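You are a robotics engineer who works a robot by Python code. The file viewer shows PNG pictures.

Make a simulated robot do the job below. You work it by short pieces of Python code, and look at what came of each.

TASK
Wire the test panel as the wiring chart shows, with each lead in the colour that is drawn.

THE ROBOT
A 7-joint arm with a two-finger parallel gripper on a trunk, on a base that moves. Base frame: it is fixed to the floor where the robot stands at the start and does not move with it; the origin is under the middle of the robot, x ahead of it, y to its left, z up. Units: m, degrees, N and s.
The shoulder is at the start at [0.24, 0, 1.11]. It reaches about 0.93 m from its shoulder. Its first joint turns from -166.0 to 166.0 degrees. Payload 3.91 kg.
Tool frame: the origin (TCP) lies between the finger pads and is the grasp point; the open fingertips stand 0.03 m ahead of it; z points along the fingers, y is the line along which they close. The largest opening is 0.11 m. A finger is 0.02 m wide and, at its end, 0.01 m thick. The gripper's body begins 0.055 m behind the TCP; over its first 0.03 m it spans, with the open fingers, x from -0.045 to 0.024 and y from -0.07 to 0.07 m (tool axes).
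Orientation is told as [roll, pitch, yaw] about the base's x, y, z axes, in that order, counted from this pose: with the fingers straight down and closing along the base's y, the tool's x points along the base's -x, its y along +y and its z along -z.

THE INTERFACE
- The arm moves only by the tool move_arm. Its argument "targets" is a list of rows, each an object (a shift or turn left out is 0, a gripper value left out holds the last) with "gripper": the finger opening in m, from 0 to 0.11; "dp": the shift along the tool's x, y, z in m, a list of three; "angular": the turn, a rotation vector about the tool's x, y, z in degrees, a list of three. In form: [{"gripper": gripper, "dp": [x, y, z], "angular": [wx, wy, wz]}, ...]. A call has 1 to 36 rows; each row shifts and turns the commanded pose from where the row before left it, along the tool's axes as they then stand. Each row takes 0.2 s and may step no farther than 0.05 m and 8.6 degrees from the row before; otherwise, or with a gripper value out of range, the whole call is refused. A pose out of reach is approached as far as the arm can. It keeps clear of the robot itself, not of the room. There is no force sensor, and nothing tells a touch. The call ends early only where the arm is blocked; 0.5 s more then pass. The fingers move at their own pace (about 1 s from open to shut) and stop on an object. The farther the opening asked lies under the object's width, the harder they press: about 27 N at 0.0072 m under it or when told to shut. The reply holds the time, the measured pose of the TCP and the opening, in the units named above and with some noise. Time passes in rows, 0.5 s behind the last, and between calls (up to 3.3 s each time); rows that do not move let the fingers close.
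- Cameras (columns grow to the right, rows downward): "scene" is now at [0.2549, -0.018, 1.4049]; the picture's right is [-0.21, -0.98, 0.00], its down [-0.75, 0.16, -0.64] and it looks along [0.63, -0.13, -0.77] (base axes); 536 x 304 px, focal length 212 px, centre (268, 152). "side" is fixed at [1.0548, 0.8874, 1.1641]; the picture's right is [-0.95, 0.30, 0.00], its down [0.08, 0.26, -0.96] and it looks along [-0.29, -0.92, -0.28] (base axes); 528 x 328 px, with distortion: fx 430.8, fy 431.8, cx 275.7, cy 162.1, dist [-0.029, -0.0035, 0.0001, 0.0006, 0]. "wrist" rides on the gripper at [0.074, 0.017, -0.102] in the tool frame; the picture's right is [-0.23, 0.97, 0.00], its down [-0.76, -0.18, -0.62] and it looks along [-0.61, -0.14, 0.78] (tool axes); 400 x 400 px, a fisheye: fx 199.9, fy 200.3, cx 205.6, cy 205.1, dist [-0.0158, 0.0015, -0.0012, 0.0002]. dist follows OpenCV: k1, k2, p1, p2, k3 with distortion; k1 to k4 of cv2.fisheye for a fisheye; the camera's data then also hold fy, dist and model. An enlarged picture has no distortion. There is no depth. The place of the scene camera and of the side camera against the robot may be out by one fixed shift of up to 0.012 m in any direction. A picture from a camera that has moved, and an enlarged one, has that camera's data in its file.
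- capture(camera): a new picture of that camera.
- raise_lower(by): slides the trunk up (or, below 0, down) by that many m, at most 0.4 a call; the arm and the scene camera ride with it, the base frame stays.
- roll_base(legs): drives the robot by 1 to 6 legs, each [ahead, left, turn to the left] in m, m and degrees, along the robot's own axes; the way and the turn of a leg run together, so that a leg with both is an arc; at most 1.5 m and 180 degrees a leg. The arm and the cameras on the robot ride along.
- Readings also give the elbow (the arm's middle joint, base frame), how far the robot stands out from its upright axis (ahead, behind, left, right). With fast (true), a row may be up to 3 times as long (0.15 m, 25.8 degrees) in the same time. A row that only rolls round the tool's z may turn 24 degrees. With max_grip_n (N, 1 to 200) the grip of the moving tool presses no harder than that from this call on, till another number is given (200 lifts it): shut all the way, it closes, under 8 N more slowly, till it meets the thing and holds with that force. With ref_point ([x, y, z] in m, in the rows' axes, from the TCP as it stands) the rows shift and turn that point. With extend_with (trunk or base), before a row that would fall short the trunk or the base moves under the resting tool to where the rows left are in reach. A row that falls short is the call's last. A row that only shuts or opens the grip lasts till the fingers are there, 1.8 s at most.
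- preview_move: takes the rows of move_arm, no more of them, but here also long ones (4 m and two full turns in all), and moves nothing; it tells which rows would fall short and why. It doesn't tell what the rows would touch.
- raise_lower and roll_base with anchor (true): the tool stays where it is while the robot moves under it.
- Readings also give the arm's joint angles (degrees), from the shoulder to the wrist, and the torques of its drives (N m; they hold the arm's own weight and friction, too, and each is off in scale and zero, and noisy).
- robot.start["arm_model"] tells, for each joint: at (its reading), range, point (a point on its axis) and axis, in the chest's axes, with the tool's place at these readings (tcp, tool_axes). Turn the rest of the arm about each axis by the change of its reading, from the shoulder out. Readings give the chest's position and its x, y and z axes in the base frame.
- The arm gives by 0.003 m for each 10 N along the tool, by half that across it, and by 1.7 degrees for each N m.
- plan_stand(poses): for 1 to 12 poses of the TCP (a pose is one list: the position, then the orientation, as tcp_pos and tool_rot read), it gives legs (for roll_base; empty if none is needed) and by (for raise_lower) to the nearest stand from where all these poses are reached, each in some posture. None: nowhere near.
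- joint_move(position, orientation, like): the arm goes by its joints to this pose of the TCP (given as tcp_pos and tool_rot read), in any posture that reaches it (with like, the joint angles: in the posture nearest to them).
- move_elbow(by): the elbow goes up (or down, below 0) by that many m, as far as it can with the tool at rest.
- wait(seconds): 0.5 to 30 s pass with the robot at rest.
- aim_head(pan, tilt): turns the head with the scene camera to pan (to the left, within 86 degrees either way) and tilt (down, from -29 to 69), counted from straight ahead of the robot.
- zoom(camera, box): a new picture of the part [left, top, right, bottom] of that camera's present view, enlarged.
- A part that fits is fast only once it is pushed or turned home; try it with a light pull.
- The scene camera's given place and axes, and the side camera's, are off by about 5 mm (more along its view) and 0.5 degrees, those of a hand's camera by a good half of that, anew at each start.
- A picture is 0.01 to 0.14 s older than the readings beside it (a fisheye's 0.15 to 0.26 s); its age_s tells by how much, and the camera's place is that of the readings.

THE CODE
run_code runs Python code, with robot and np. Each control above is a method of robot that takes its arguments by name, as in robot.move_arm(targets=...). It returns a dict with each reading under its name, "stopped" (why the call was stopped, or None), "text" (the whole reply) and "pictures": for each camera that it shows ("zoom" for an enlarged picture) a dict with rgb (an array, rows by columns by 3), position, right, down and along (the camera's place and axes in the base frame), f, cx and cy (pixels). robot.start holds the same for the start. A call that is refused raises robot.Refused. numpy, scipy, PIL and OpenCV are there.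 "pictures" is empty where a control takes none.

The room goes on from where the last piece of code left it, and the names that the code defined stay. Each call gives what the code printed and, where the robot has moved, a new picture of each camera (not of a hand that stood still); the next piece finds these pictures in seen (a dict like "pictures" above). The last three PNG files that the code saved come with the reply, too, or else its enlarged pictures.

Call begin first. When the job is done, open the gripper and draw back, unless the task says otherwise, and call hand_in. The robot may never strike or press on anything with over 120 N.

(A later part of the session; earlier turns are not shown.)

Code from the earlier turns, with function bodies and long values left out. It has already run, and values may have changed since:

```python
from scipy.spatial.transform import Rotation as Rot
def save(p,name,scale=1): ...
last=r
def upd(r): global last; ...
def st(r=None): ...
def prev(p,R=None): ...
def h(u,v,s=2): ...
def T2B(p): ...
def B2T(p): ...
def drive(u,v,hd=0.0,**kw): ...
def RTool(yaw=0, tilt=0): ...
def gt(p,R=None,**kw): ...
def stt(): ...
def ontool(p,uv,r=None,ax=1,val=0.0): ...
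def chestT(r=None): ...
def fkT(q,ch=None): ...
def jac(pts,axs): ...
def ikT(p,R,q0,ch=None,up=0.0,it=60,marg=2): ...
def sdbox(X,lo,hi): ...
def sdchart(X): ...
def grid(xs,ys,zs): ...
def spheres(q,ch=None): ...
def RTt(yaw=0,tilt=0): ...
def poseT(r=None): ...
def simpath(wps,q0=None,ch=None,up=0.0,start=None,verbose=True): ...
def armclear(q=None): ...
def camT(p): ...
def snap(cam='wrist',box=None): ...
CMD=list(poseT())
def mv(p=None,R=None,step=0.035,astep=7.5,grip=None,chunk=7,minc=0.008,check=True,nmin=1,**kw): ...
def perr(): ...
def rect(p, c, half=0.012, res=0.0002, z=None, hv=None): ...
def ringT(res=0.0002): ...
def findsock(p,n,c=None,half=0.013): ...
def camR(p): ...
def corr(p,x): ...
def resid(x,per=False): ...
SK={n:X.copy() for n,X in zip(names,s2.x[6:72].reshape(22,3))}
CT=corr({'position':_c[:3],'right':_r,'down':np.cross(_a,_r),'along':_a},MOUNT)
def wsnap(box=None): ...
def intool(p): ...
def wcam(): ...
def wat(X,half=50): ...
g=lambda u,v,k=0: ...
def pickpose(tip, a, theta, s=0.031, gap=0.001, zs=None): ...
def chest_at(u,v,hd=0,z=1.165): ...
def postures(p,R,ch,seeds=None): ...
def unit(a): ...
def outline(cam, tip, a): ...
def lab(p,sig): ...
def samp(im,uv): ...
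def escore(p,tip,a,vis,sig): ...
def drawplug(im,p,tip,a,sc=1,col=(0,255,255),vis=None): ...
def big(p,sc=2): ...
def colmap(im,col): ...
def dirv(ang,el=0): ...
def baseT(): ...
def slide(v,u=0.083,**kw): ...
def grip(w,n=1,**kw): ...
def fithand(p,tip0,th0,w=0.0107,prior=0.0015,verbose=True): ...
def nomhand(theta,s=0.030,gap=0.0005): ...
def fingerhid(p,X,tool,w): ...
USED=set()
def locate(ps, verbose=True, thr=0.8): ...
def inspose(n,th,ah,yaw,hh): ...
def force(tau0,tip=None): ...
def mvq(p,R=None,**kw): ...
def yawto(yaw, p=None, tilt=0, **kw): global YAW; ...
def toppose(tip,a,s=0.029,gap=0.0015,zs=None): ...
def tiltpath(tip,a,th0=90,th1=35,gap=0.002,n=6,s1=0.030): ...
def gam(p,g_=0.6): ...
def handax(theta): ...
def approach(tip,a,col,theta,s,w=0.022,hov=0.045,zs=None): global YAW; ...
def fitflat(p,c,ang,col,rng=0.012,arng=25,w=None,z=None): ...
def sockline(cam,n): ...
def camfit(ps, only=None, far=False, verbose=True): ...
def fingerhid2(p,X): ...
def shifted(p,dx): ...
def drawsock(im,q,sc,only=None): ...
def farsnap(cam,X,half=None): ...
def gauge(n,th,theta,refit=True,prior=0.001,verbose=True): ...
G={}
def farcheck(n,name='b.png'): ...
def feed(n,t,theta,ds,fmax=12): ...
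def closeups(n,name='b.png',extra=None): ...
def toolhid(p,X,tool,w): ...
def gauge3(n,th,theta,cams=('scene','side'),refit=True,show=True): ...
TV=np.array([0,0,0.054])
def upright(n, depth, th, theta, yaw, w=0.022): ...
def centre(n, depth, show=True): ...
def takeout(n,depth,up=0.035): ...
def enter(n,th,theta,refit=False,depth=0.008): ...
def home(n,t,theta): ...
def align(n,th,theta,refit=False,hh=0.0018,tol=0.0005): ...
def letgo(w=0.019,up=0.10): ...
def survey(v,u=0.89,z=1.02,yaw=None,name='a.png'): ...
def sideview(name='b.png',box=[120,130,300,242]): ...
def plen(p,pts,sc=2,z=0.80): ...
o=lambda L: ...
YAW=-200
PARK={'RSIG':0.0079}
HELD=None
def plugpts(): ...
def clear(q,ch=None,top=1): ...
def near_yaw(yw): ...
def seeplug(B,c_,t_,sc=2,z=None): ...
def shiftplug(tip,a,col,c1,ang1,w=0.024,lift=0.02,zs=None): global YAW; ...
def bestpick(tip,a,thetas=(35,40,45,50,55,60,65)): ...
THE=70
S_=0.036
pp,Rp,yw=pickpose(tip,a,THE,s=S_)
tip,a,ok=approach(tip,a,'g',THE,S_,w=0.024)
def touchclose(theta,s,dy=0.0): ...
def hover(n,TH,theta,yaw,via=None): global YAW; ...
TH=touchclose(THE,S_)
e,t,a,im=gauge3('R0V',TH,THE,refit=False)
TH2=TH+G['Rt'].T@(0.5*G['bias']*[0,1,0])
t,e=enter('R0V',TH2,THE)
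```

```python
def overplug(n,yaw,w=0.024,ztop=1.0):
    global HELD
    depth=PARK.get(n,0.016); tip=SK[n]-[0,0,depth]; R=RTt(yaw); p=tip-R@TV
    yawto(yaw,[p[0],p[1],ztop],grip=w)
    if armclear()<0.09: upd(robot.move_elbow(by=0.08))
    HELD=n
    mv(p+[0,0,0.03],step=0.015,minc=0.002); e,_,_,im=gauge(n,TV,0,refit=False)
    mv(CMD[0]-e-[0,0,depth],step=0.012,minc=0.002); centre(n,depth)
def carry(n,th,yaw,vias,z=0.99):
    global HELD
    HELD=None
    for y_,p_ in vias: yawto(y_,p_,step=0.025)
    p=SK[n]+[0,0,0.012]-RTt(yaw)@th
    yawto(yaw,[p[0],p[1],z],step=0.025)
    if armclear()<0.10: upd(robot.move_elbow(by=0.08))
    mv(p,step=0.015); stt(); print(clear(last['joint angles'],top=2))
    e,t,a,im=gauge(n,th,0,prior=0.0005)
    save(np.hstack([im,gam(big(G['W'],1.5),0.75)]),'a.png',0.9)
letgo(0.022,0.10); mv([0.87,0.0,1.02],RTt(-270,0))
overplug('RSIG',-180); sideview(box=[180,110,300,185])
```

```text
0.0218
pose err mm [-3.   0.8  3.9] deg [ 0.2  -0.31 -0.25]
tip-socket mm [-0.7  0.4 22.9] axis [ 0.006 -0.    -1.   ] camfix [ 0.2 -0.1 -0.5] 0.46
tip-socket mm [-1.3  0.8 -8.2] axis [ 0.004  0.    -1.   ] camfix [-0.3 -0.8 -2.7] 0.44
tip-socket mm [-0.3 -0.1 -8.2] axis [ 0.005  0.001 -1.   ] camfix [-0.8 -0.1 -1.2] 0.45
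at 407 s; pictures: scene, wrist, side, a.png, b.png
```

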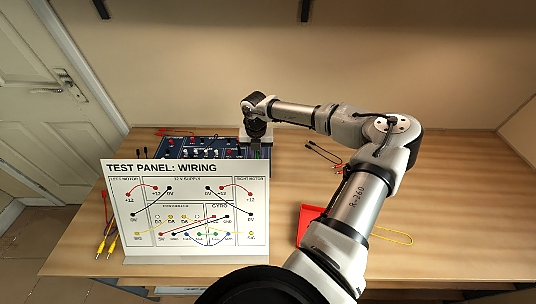

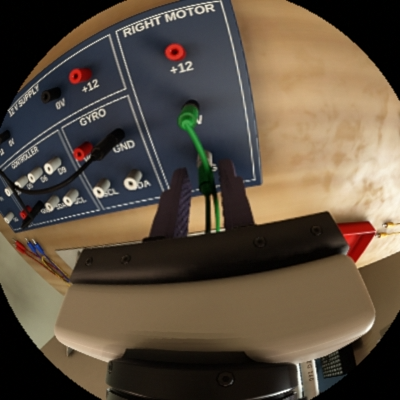

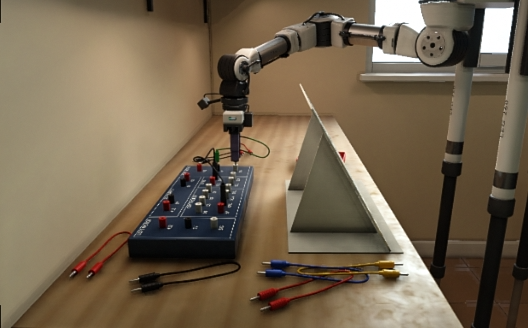

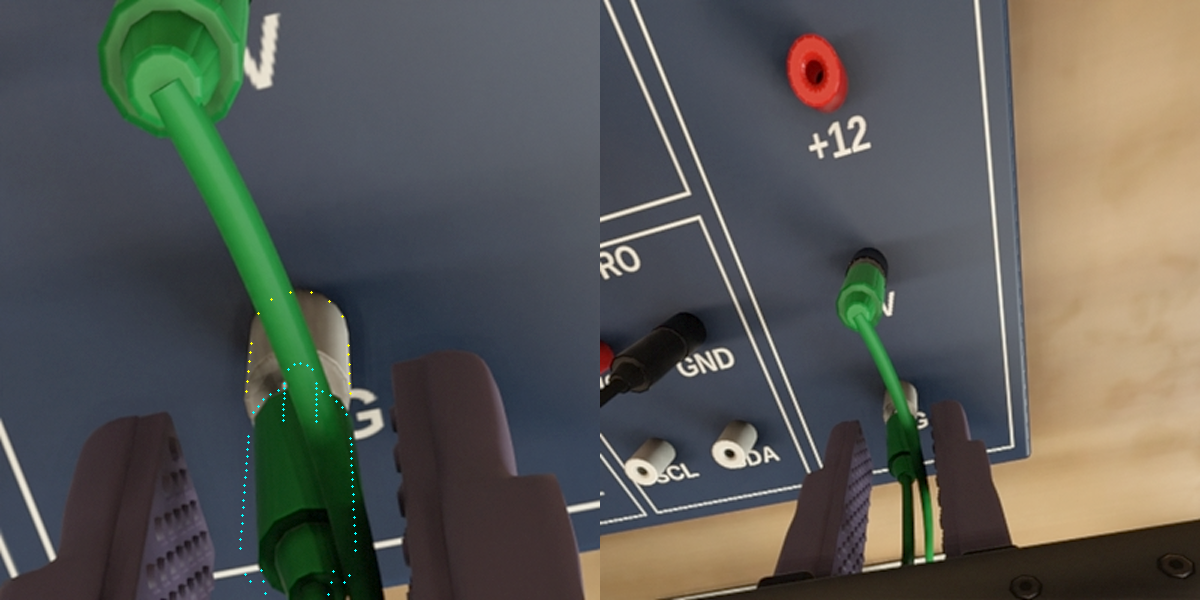

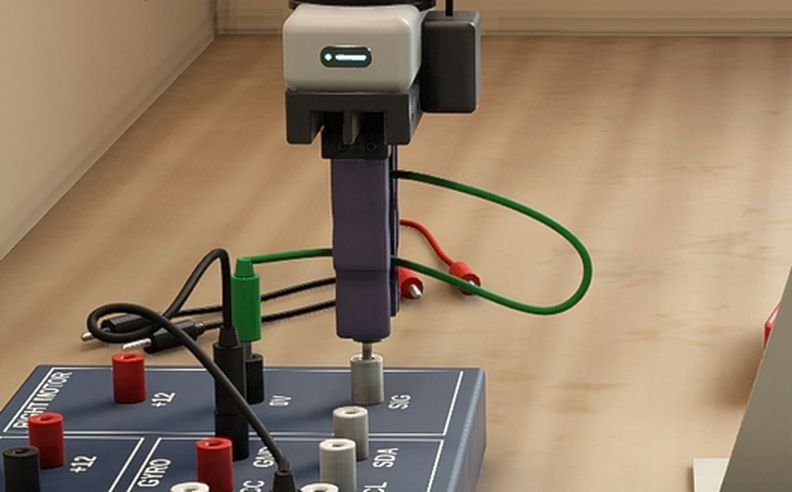

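```python
mv(CMD[0]+[0,0,0.085],step=0.02)
overplug('RSIG',-140,w=0.020,ztop=0.99); sideview(box=[180,110,300,185])
```

```text
tip-socket mm [-2.4  0.3 21.7] axis [ 0.001  0.    -1.   ] camfix [-0.3  0.7 -1.3] 0.44
tip-socket mm [ 0.6 -0.1 -7.8] axis [-0.     0.002 -1.   ] camfix [ 0.4 -2.  -1. ] 0.43
at 416 s; pictures: scene, wrist, side, a.png, b.png
```

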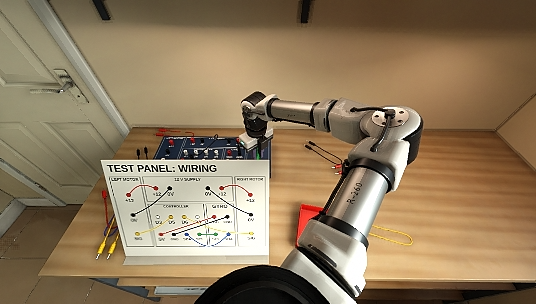

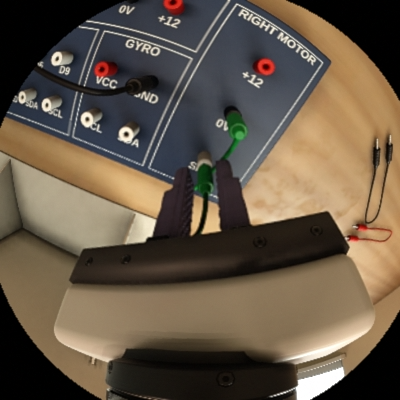

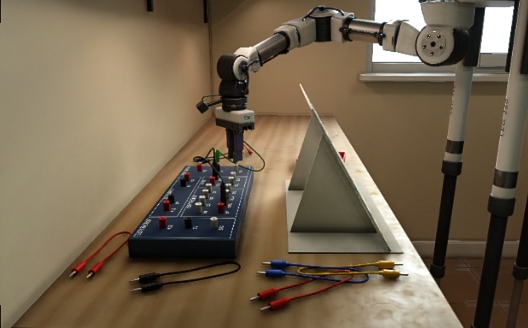

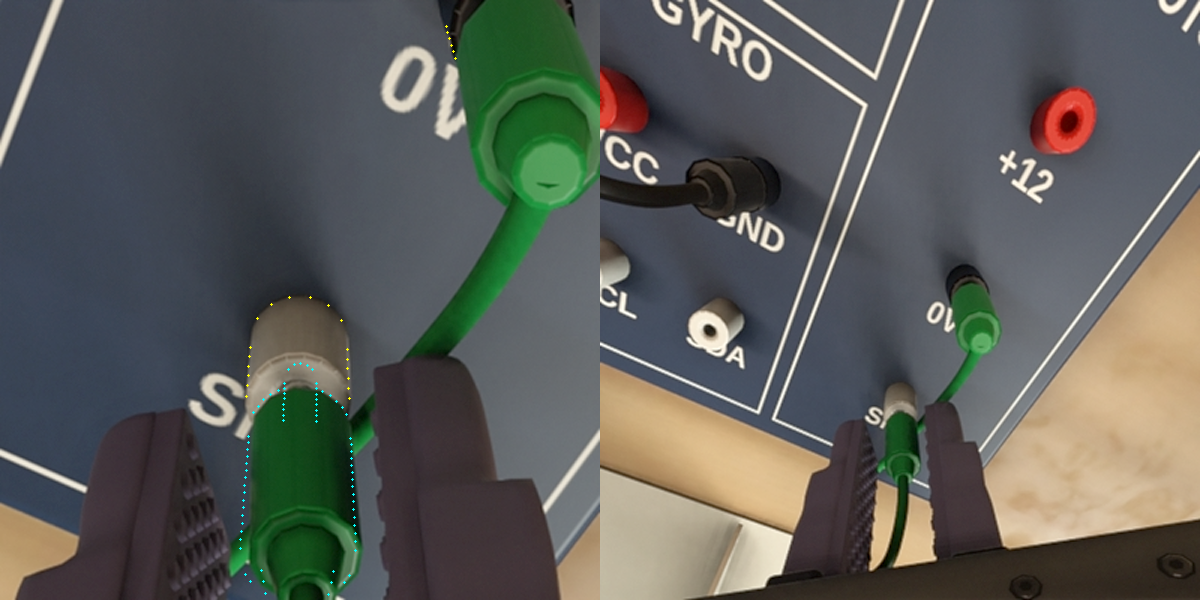

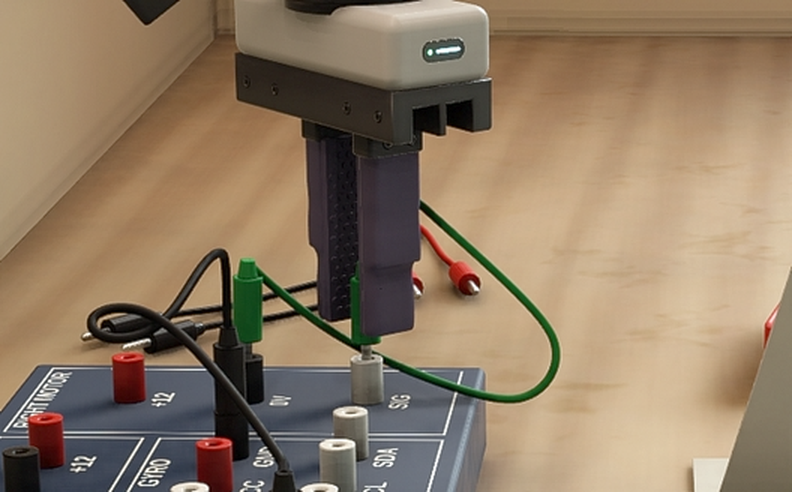

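```python
th,t=takeout('RSIG',PARK.pop('RSIG'))
carry('SCL',th,-150,[(-145,[0.825,0.12,0.96])],z=0.96)
sideview(box=[170,110,300,200])
```

```text
0.011 0.011
tip-socket mm [ 0.6 -0.1 -7.7] axis [-0.     0.002 -1.   ] camfix [ 0.4 -2.1 -1. ] 0.42
pull  [-0.  0. -3.] [-0. -0.  1.] [-2. -1. -0.] [0. 0. 0.]
fithand 0.327 [ 1.95 -0.84  2.55  0.2   0.02] tip [0.0013 0.0002 0.0561] theta 5.1
from socket [-0.0004  0.      0.0542]
pose err mm [-2.5  2.4  2.4] deg [-0.07 -0.27  0.1 ]
t 429.0 T tcp [0.8432 0.2486 0.9247] z [ 0.01  -0.003 -1.   ] x [0.865 0.501 0.007] w 0.011 q [22.4, 101.0, -106.6, 90.7, -79.2, 73.4, 35.0] elb [ 0.664 -0.049  1.226] wr [0.84  0.249 1.13 ]
[(0.055, 'plugs', 'body'), (0.078, 'chart', 'fore')]
fithand 0.325 [ 2.05 -0.73  2.39  0.17  0.  ] tip [0.0013 0.0002 0.0562] theta 4.8
tip-socket mm [-0.   1.4 12.2] axis [ 0.07   0.041 -0.997] camfix [ 0.3 -0.1 -1.6] 0.47
at 429 s; pictures: scene, wrist, side, a.png, b.png
```

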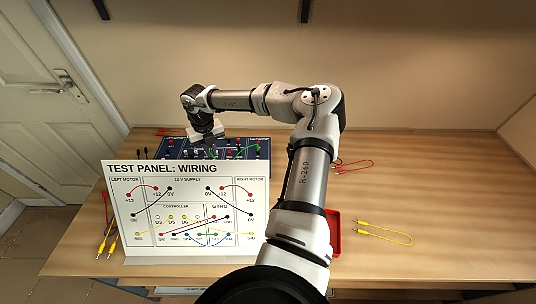

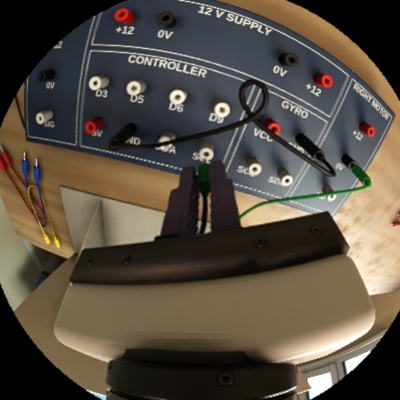

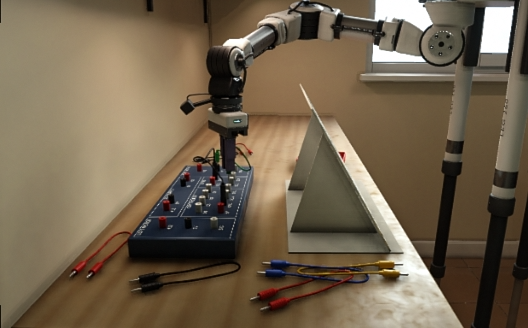

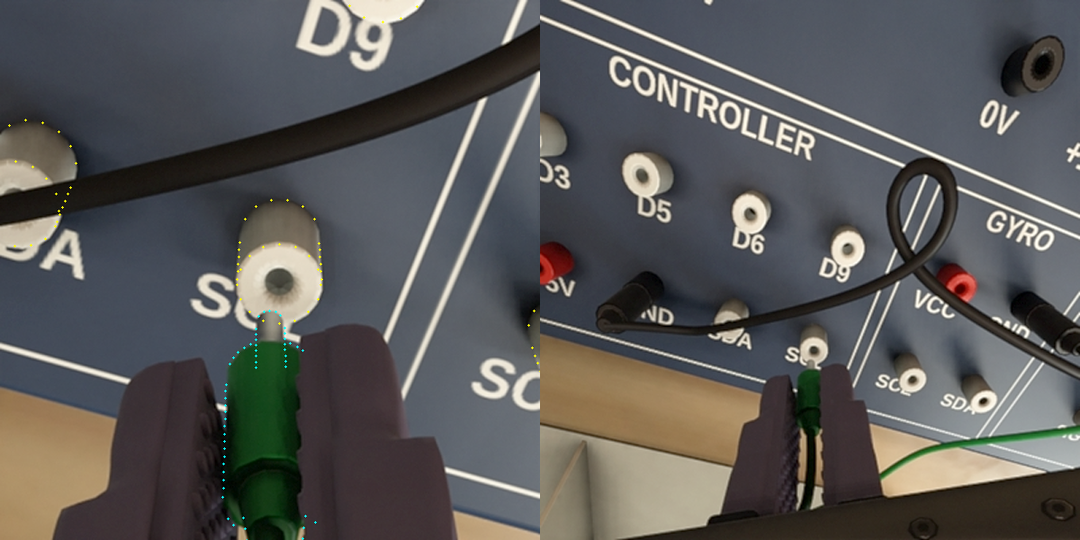

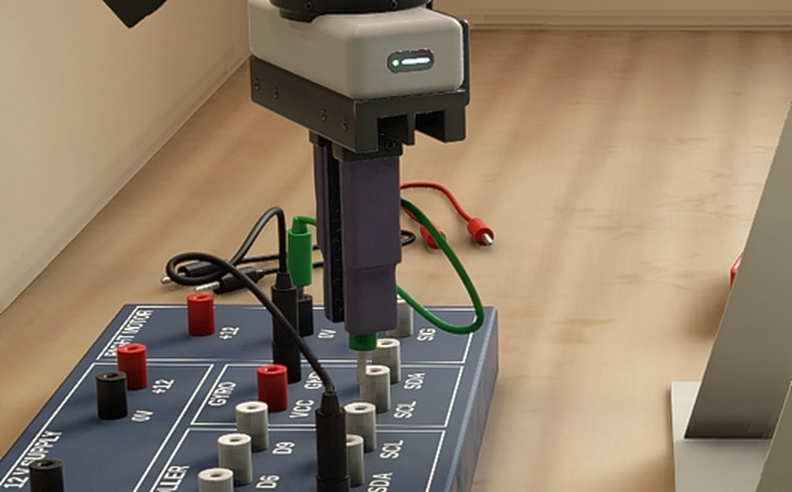

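```python
e,t,a,im=gauge3('SCL',np.array([0.0008,0,0.057]),4,refit=True)
print(G['Rt'].T@(G['tipw']-G['Pt']),G['Rt'].T@G['axw'])
```

```text
tip-socket mm [-0.9  1.4 10.8] axis [ 0.069  0.039 -0.997] camfix [ 0.1  0.1 -1.4] 0.47
  3-view [-1.   1.3 10.5] axis [ 0.064  0.037 -0.997] bias [-0.1 -0.1 -0.3  0.2] [('scene', 57), ('side', 38)]
[0.0004 0.0001 0.0581] [0.076  0.     0.9971]
at 430 s; pictures: scene, wrist, side, b.png
```

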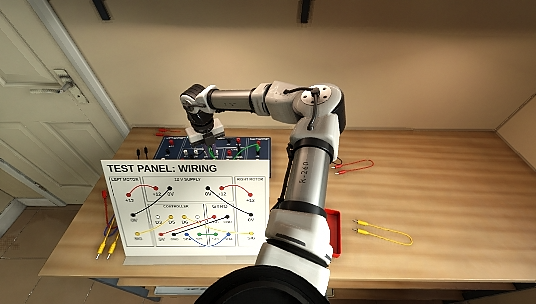

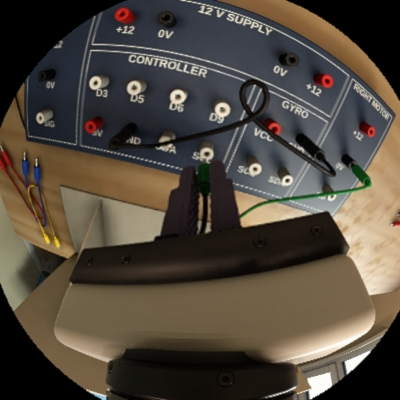

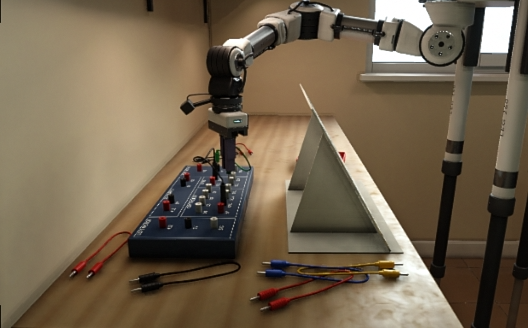

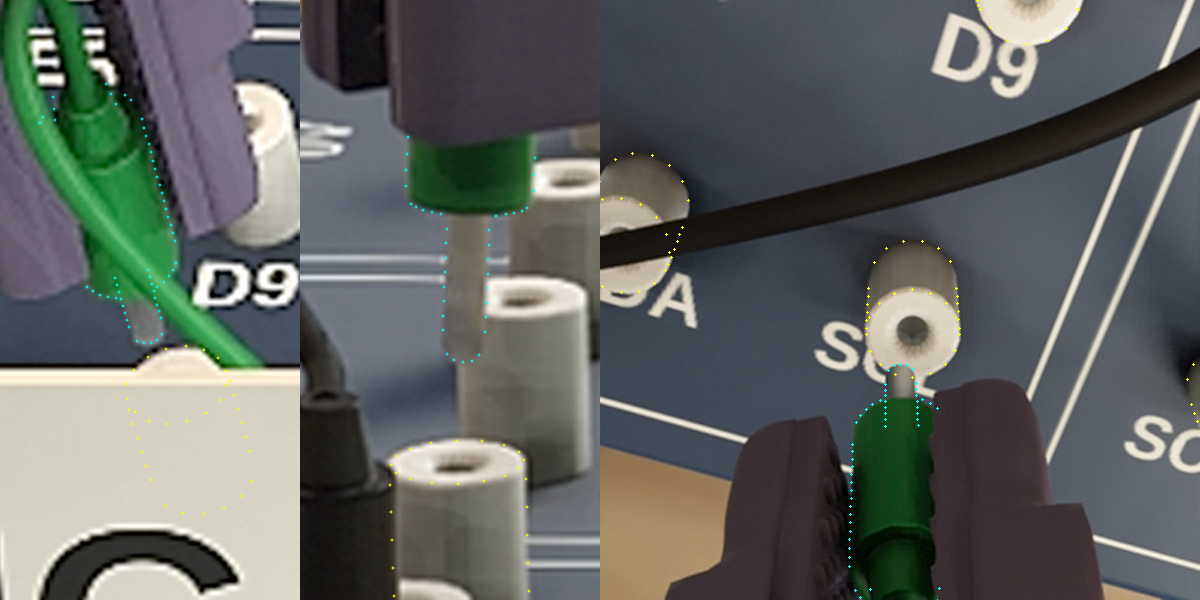

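```python
th=np.array([0.0004,0,0.058]); THE=4.3
pi,Ri=inspose('SCL',th,handax(THE),-150,0.011); mv(pi,Ri)
t,e=enter('SCL',th,THE); e=home('SCL',t,THE)
letgo()
overplug('R0V',-180,w=0.022); sideview(box=[170,110,300,200])
```

```text
tip-socket mm [-1.6  1.6 12.1] axis [-0.002  0.001 -1.   ] camfix [ 0.5  0.1 -0.6] 0.48
tip-socket mm [-0.4 -0.8  1.2] axis [-0.003  0.003 -1.   ] camfix [-0.5 -0.1 -1.7] 0.47
tip-socket mm [0.9 0.6 0.9] axis [-0.003  0.003 -1.   ] camfix [ 0.7  0.3 -0.5] 0.48
tip-socket mm [-1.2 -0.1  2.1] axis [-0.004  0.003 -1.   ] camfix [ 0.6 -0.7 -2.3] 0.47
tip-socket mm [1.  1.  2.1] axis [-0.003  0.    -1.   ] camfix [ 0.4 -0.5 -0.9] 0.47
tip-socket mm [ 0.1 -0.7  1.4] axis [-0.005  0.002 -1.   ] camfix [ 1.2  0.1 -1.6] 0.47
enter  1:[-1. -0.  1.] 3:[ 3.  4. -1.] 5:[1. 3. 1.]
tip-socket mm [ 0.1 -0.2 -4. ] axis [ 0.002  0.004 -1.   ] camfix [-0.3  0.9 -0.4] 0.48
tip-socket mm [ 0.2 -0.2 -7.3] axis [ 0.003  0.006 -1.   ] camfix [-0.1  0.5 -1.9] 0.46
home  11:2 13:4 15:6 17:9 19:7 21:8 23:11 25:12 27:15
tip-socket mm [  0.   -0.2 -16.3] axis [ 0.011  0.006 -1.   ] camfix [-0.3  0.4 -1.2] 0.47
tip-socket mm [ -0.   -0.2 -16.2] axis [ 0.005  0.003 -1.   ] camfix [-0.4 -0.6 -1.2] 0.46
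light pull -3.5 N, moved 0.1 mm
tip-socket mm [ -0.1  -0.3 -16.3] axis [ 0.01   0.009 -1.   ] camfix [ 1.   0.4 -2. ] 0.46
0.0189
tip-socket mm [-2.1 -0.8 23.3] axis [ 0.    -0.002 -1.   ] camfix [ 0.2 -0.7 -0.5] 0.48
tip-socket mm [-0.3  0.5 -8. ] axis [-0.001 -0.001 -1.   ] camfix [ 0.4 -0.7 -0.7] 0.46
at 462 s; pictures: scene, wrist, side, a.png, b.png
```

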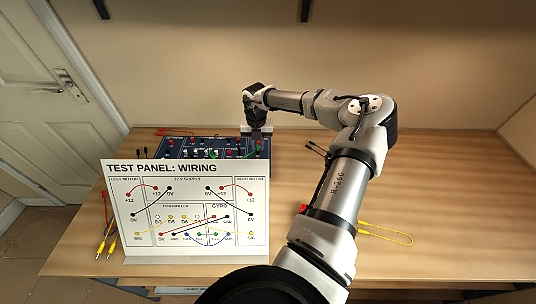

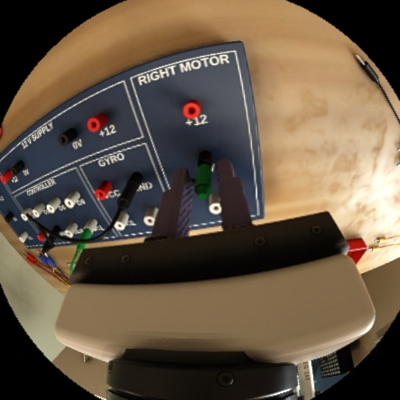

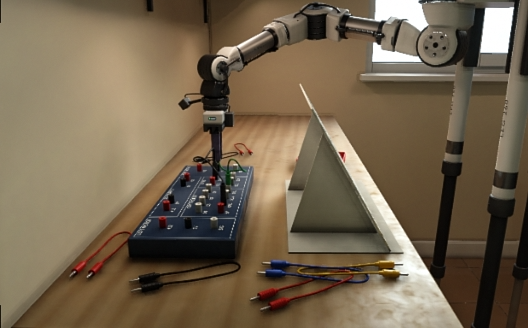

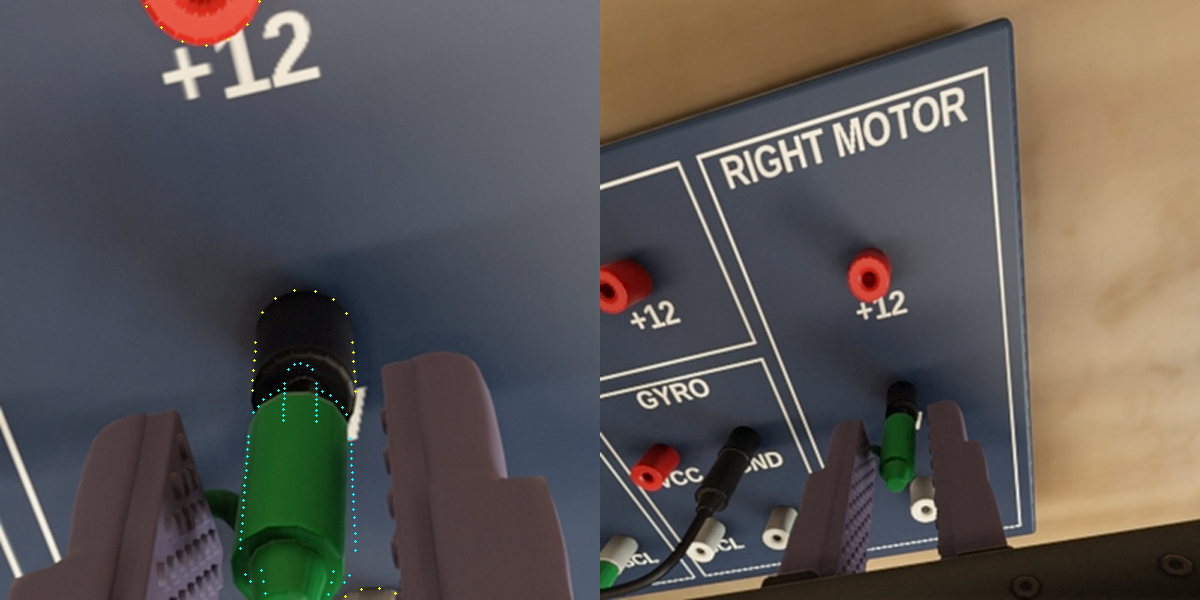

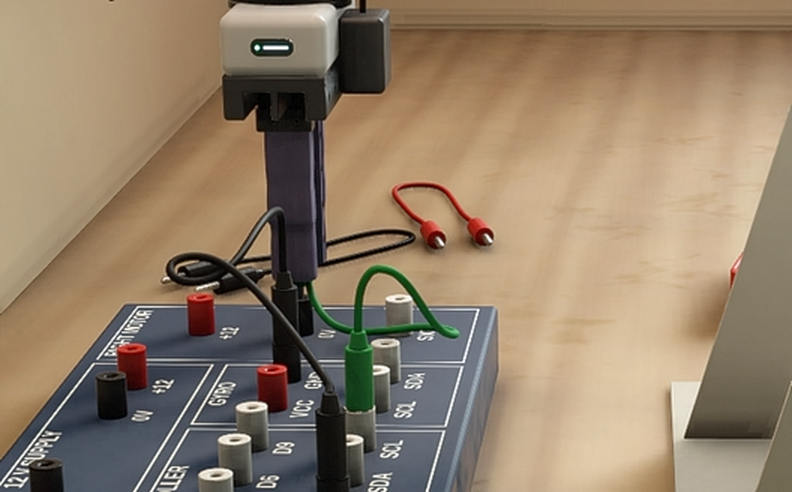

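```python
mv(CMD[0]+[0,0,0.085],step=0.02)
overplug('R0V',-240,w=0.022,ztop=0.99); sideview(box=[170,110,300,200])
```

```text
tip-socket mm [-4.4  0.5 22. ] axis [ 0.     0.001 -1.   ] camfix [-0.7 -1.7  0.4] 0.46
pose err mm [-2.3 -0.   3.8] deg [0.  0.  0.1]
tip-socket mm [ 2.2 -1.4 -6. ] axis [ 0. -0. -1.] camfix [ 0.9 -1.9 -0.7] 0.43
tip-socket mm [-0.  -0.5 -8. ] axis [ 0.     0.002 -1.   ] camfix [ 0.1 -0.5 -0. ] 0.44
at 470 s; pictures: scene, wrist, side, a.png, b.png
```

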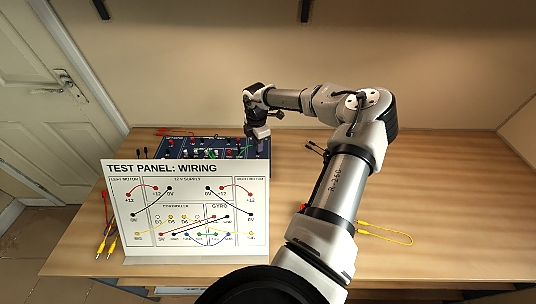

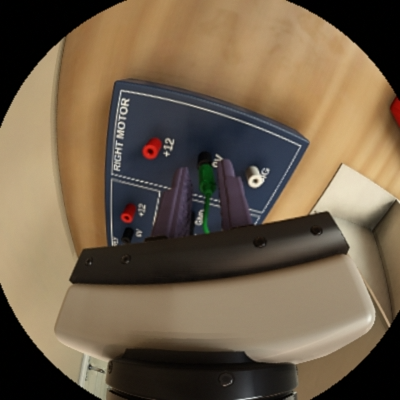

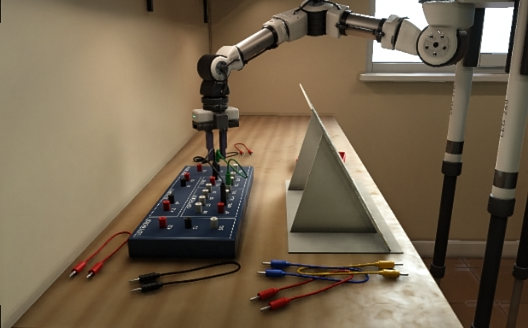

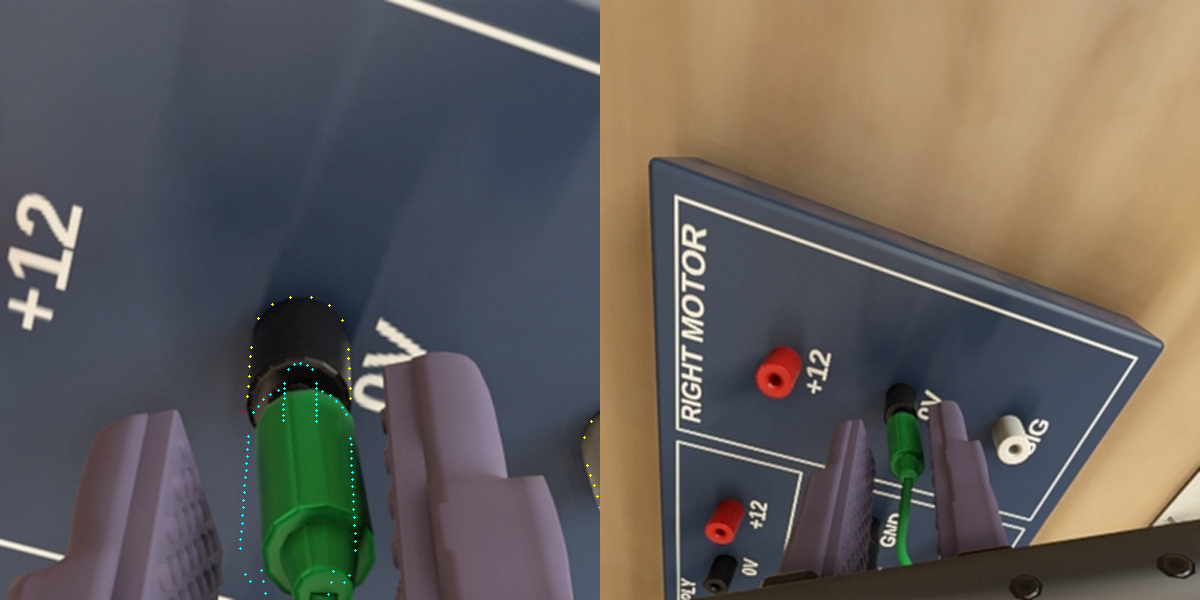

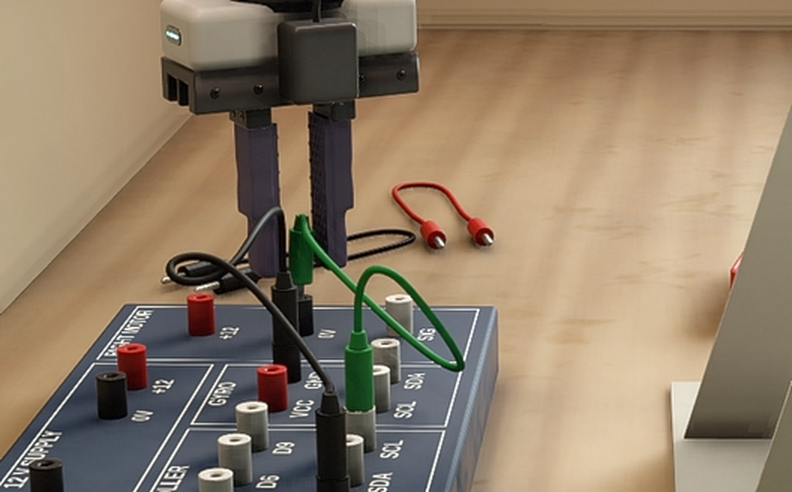

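```python
def takeout(n,up=0.035):
    depth=PARK.pop(n)
    print(grip(0.0),grip(0.0))
    e,_,_,im=gauge(n,TV,0,refit=False)
    th=G['Rt'].T@(SK[n]-[0,0,depth]-G['Pt']); th[1]=0
    tau0=np.array(last['joint torques']); p=CMD[0].copy(); s=''
    for d in (0.003,0.006,0.009,0.013,0.017):
        mvq(p+[0,0,d]); s+=' %s'%force(tau0,SK[n]).round(0)
    print('pull',s); mv(p+[0,0,up],step=0.015,minc=0.0); USED.discard(n); upd(robot.wait(seconds=0.5))
    A=wsnap([165,125,245,205]); t,a,im2=fithand(A,th,0,prior=0.0008)
    theta=np.degrees(np.arctan2(a[0],a[2])); c=CT['position']; x=th[0]+0.006*a[0]
    X=c+(t-c)*(x-c[0])/(t[0]-c[0]); X[1]=0; print('from socket',th,'-> tip',X,'theta %.1f'%theta)
    G['ims']=[im,gam(im2,0.75)]; save(np.hstack(G['ims']),'c.png',0.6)
    return X,theta
def carry(n,th,theta,yaw,vias,z=0.99,cams=('scene','side')):
    global HELD
    HELD=None
    for y_,p_ in vias: yawto(y_,p_,step=0.025)
    p,R=inspose(n,th,handax(theta),yaw,0.012)
    yawto(yaw,[p[0],p[1],z],step=0.025)
    if armclear()<0.10: upd(robot.move_elbow(by=0.08))
    mv(p,R,step=0.015); stt(); print(clear(last['joint angles'],top=2))
    e,t,a,im=gauge3(n,th,theta,refit=False,cams=cams)
    print('3-view tip in hand',G['Rt'].T@(G['tipw']-G['Pt']),'theta %.1f'%np.degrees(np.arcsin((G['Rt'].T@G['axw'])[0])))
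th,THE=takeout('R0V')
carry('GSCL',th,THE,-185,[(-215,[0.85,0.11,0.97])],z=0.97)
```

```text
0.0107 0.0107
tip-socket mm [ 0.1 -0.5 -7.8] axis [ 0.     0.002 -1.   ] camfix [ 0.2 -0.5  0.2] 0.44
pull  [-1. -2. -2.] [-1. -1. -0.] [-0.  0. -0.] [ 0.  0. -0.] [ 0.  0. -0.]
fithand 0.274 [-0.72 -0.05  0.46 -0.05  0.02] tip [-0.0001 -0.      0.0532] theta 0.9
from socket [-0.0005  0.      0.0539] -> tip [-0.0004  0.      0.0539] theta 0.9
t 479.8 T tcp [0.8414 0.1972 0.9204] z [-0.007  0.002 -1.   ] x [ 0.996 -0.087 -0.007] w 0.0107 q [28.5, 103.5, -108.9, 94.2, -76.6, 70.8, 65.9] elb [ 0.646 -0.088  1.238] wr [0.844 0.197 1.126]
[(0.048, 'plugs', 'body'), (0.081, 'chart', 'fore')]
tip-socket mm [-4.   0.2 11.7] axis [-0.001 -0.001 -1.   ] camfix [ 0.3 -1.1  0. ] 0.47
  3-view [-4.1  0.3 10.7] axis [-0.01  0.   -1.  ] bias [-0.1  0.1 -1.  -0.3] [('scene', 50), ('side', 32)]
3-view tip in hand [-0.0005 -0.0001  0.0549] theta 0.3
at 480 s; pictures: scene, wrist, side, c.png, b.png
```

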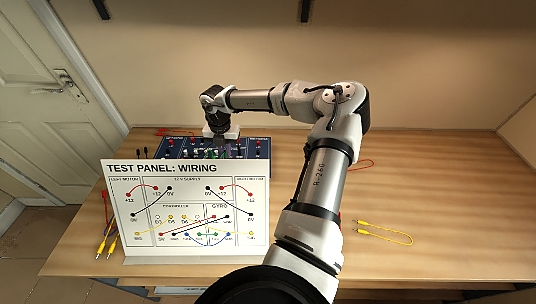

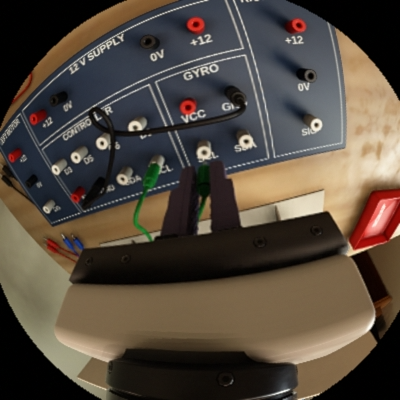

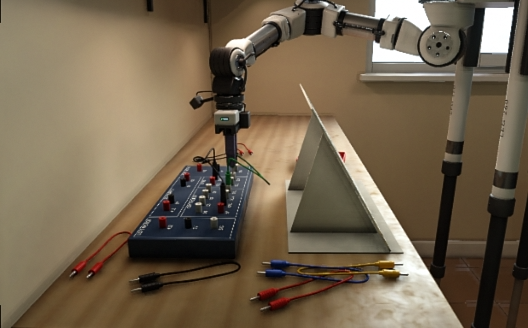

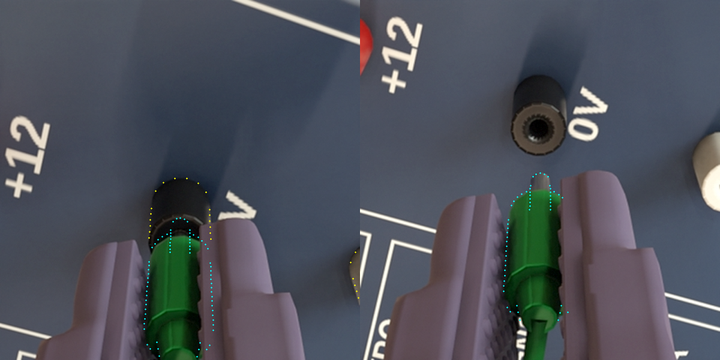

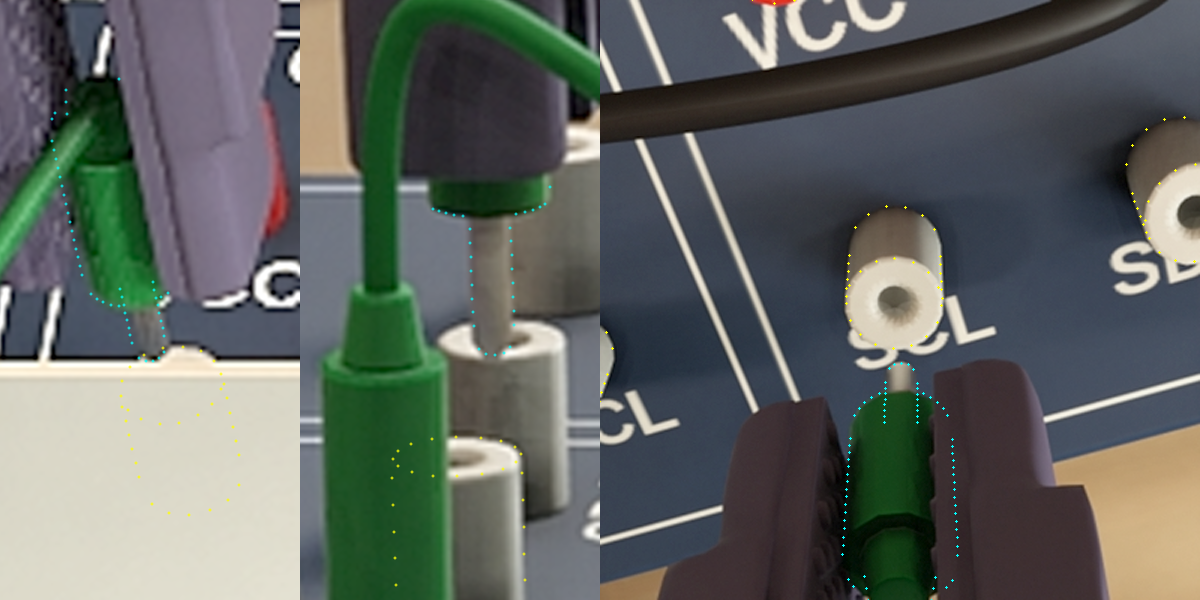

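```python
t,e=enter('GSCL',th+[0,0,0.0005],THE); e=home('GSCL',t,THE)
letgo()
yawto(-90,[0.88,0.2,1.03],grip=0.11); upd(robot.wait(seconds=1)); B=wsnap([110,40,310,240])
save(gam(big(B,2),0.8),'b.png'); sideview('c.png',box=[230,240,420,328])
```

```text
tip-socket mm [-4.1 -0.1 10.7] axis [-0.001 -0.001 -1.   ] camfix [ 0.2 -1.3 -0.5] 0.48
tip-socket mm [ 0.6 -1.6  1.8] axis [-0.003  0.001 -1.   ] camfix [ 0.8 -1.5 -0.3] 0.46
tip-socket mm [-0.3  1.5  3.2] axis [-0.003  0.001 -1.   ] camfix [-0.4 -0.  -0.8] 0.47
tip-socket mm [0.8 0.  2.2] axis [-0.003 -0.001 -1.   ] camfix [ 0.3 -0.9 -0.8] 0.46
tip-socket mm [ 0.7 -0.2  1.6] axis [-0.002  0.002 -1.   ] camfix [-0.9 -1.8 -1.2] 0.46
tip-socket mm [-0.9  0.2  0.7] axis [-0.002 -0.    -1.   ] camfix [ 1.3 -0.7 -0.6] 0.46
tip-socket mm [-0.8  0.1  1.3] axis [-0.002 -0.    -1.   ] camfix [ 1.1 -0.8 -0.5] 0.46
enter  1:[ 0. -0.  0.] 3:[ 0. -1.  1.] 5:[ 0. -1.  2.]
tip-socket mm [ 0.1 -0.2 -4.1] axis [-0.002 -0.    -1.   ] camfix [-0.   0.2 -0.3] 0.46
tip-socket mm [ 0.  -0.2 -7.3] axis [ 0.002 -0.003 -1.   ] camfix [ 0.9  0.5 -1.4] 0.45
home  11:4 13:6 15:8 17:9 19:8 21:8 23:11 25:14 27:17
tip-socket mm [  0.1  -0.3 -16.2] axis [ 0. -0. -1.] camfix [ 0.1 -0.5 -0.2] 0.46
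tip-socket mm [  0.   -0.3 -16.1] axis [-0.004 -0.004 -1.   ] camfix [ 0.2 -0.2 -1. ] 0.46
light pull -3.6 N, moved 0.1 mm
tip-socket mm [  0.2  -0.2 -16. ] axis [-0.002 -0.001 -1.   ] camfix [ 0.2 -0.2 -0.9] 0.45
0.0186
pose err mm [-3.7 -1.6  2.2] deg [-0.   -0.01  0.1 ]
at 515 s; pictures: scene, wrist, side, a.png, b.png, c.png
```

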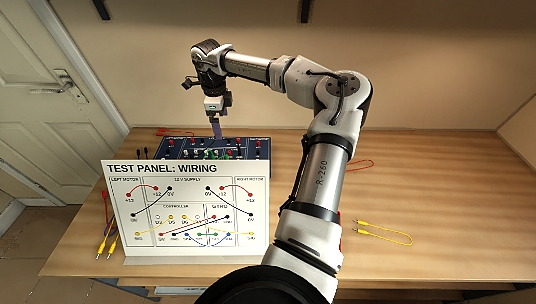

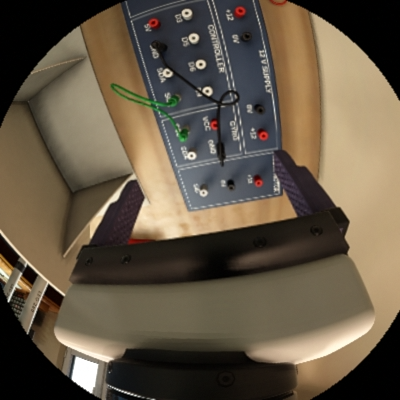

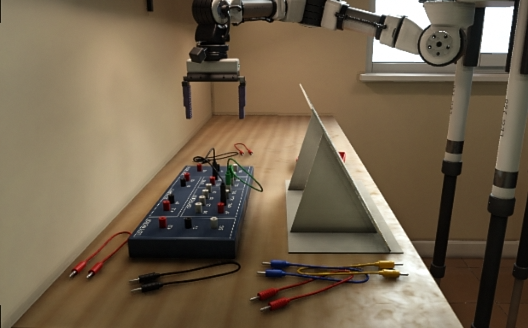

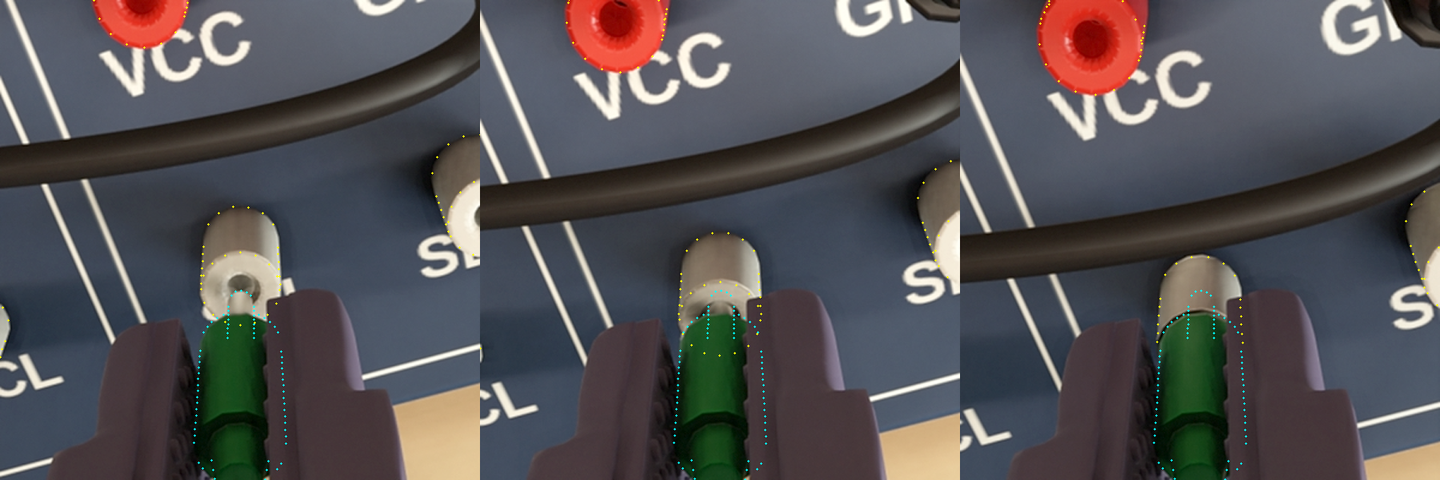

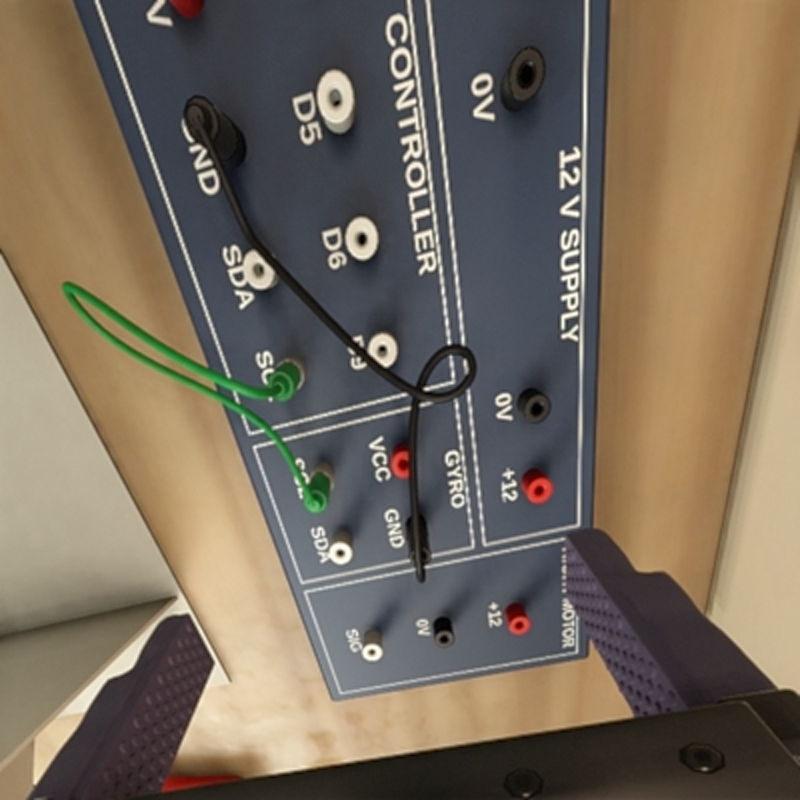

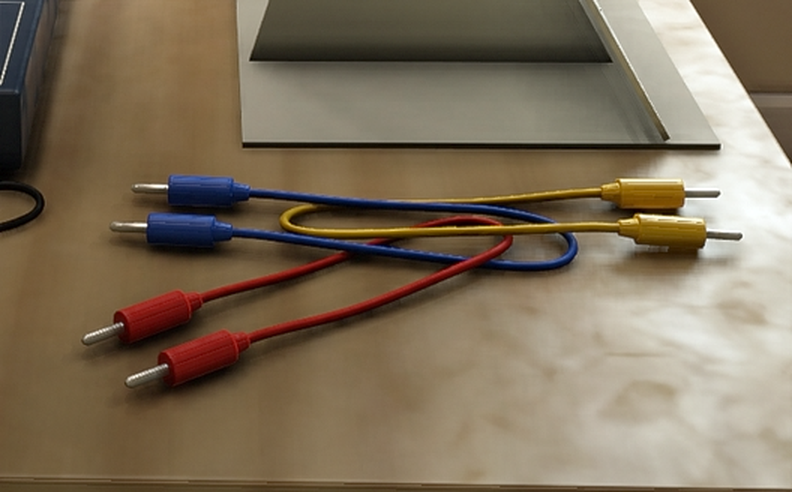

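```python
mv([0.87,0.22,1.04])
upd(robot.move_elbow(by=0.08)); stt()
slide(0.45); stt()
yawto(-90,[0.80,0.60,1.0],grip=0.11); mv([0.68,0.58,0.97]); upd(robot.wait(seconds=1)); stt()
B=wsnap([110,40,310,240]); save(gam(big(B,2),0.85),'a.png')
save(gam(wat([0.62,0.55,0.80],36),0.8),'b.png',2)
save(gam(snap('side',[300,250,388,305]),0.8),'c.png',1.5)
```

```text
pose err mm [-3.8 -1.8  1.4] deg [-0.2 -0.   0.2]
t 517.0 T tcp [0.866  0.2179 1.0411] z [-0.002 -0.003 -1.   ] x [-0.003  1.    -0.003] w 0.1099 q [21.7, 121.9, -115.0, 86.1, -54.4, 71.4, -39.2] elb [ 0.625 -0.034  1.342] wr [0.865 0.219 1.245]
base [ 0.0831  0.4413 -0.4   ]
t 520.7 T tcp [0.8651 0.6055 1.0402] z [-0.002 -0.003 -1.   ] x [-0.002  1.    -0.003] w 0.1099 q [21.8, 121.8, -114.9, 86.1, -54.6, 71.5, -39.2] elb [0.624 0.355 1.341] wr [0.867 0.605 1.245]
t 524.0 T tcp [0.6826 0.5797 0.9681] z [-0.002 -0.003 -1.   ] x [-0.002  1.    -0.003] w 0.1099 q [41.2, 107.7, -97.5, 126.5, -79.7, 73.9, -7.7] elb [0.604 0.24  1.266] wr [0.682 0.581 1.172]
at 524 s; pictures: scene, wrist, side, a.png, b.png, c.png
```

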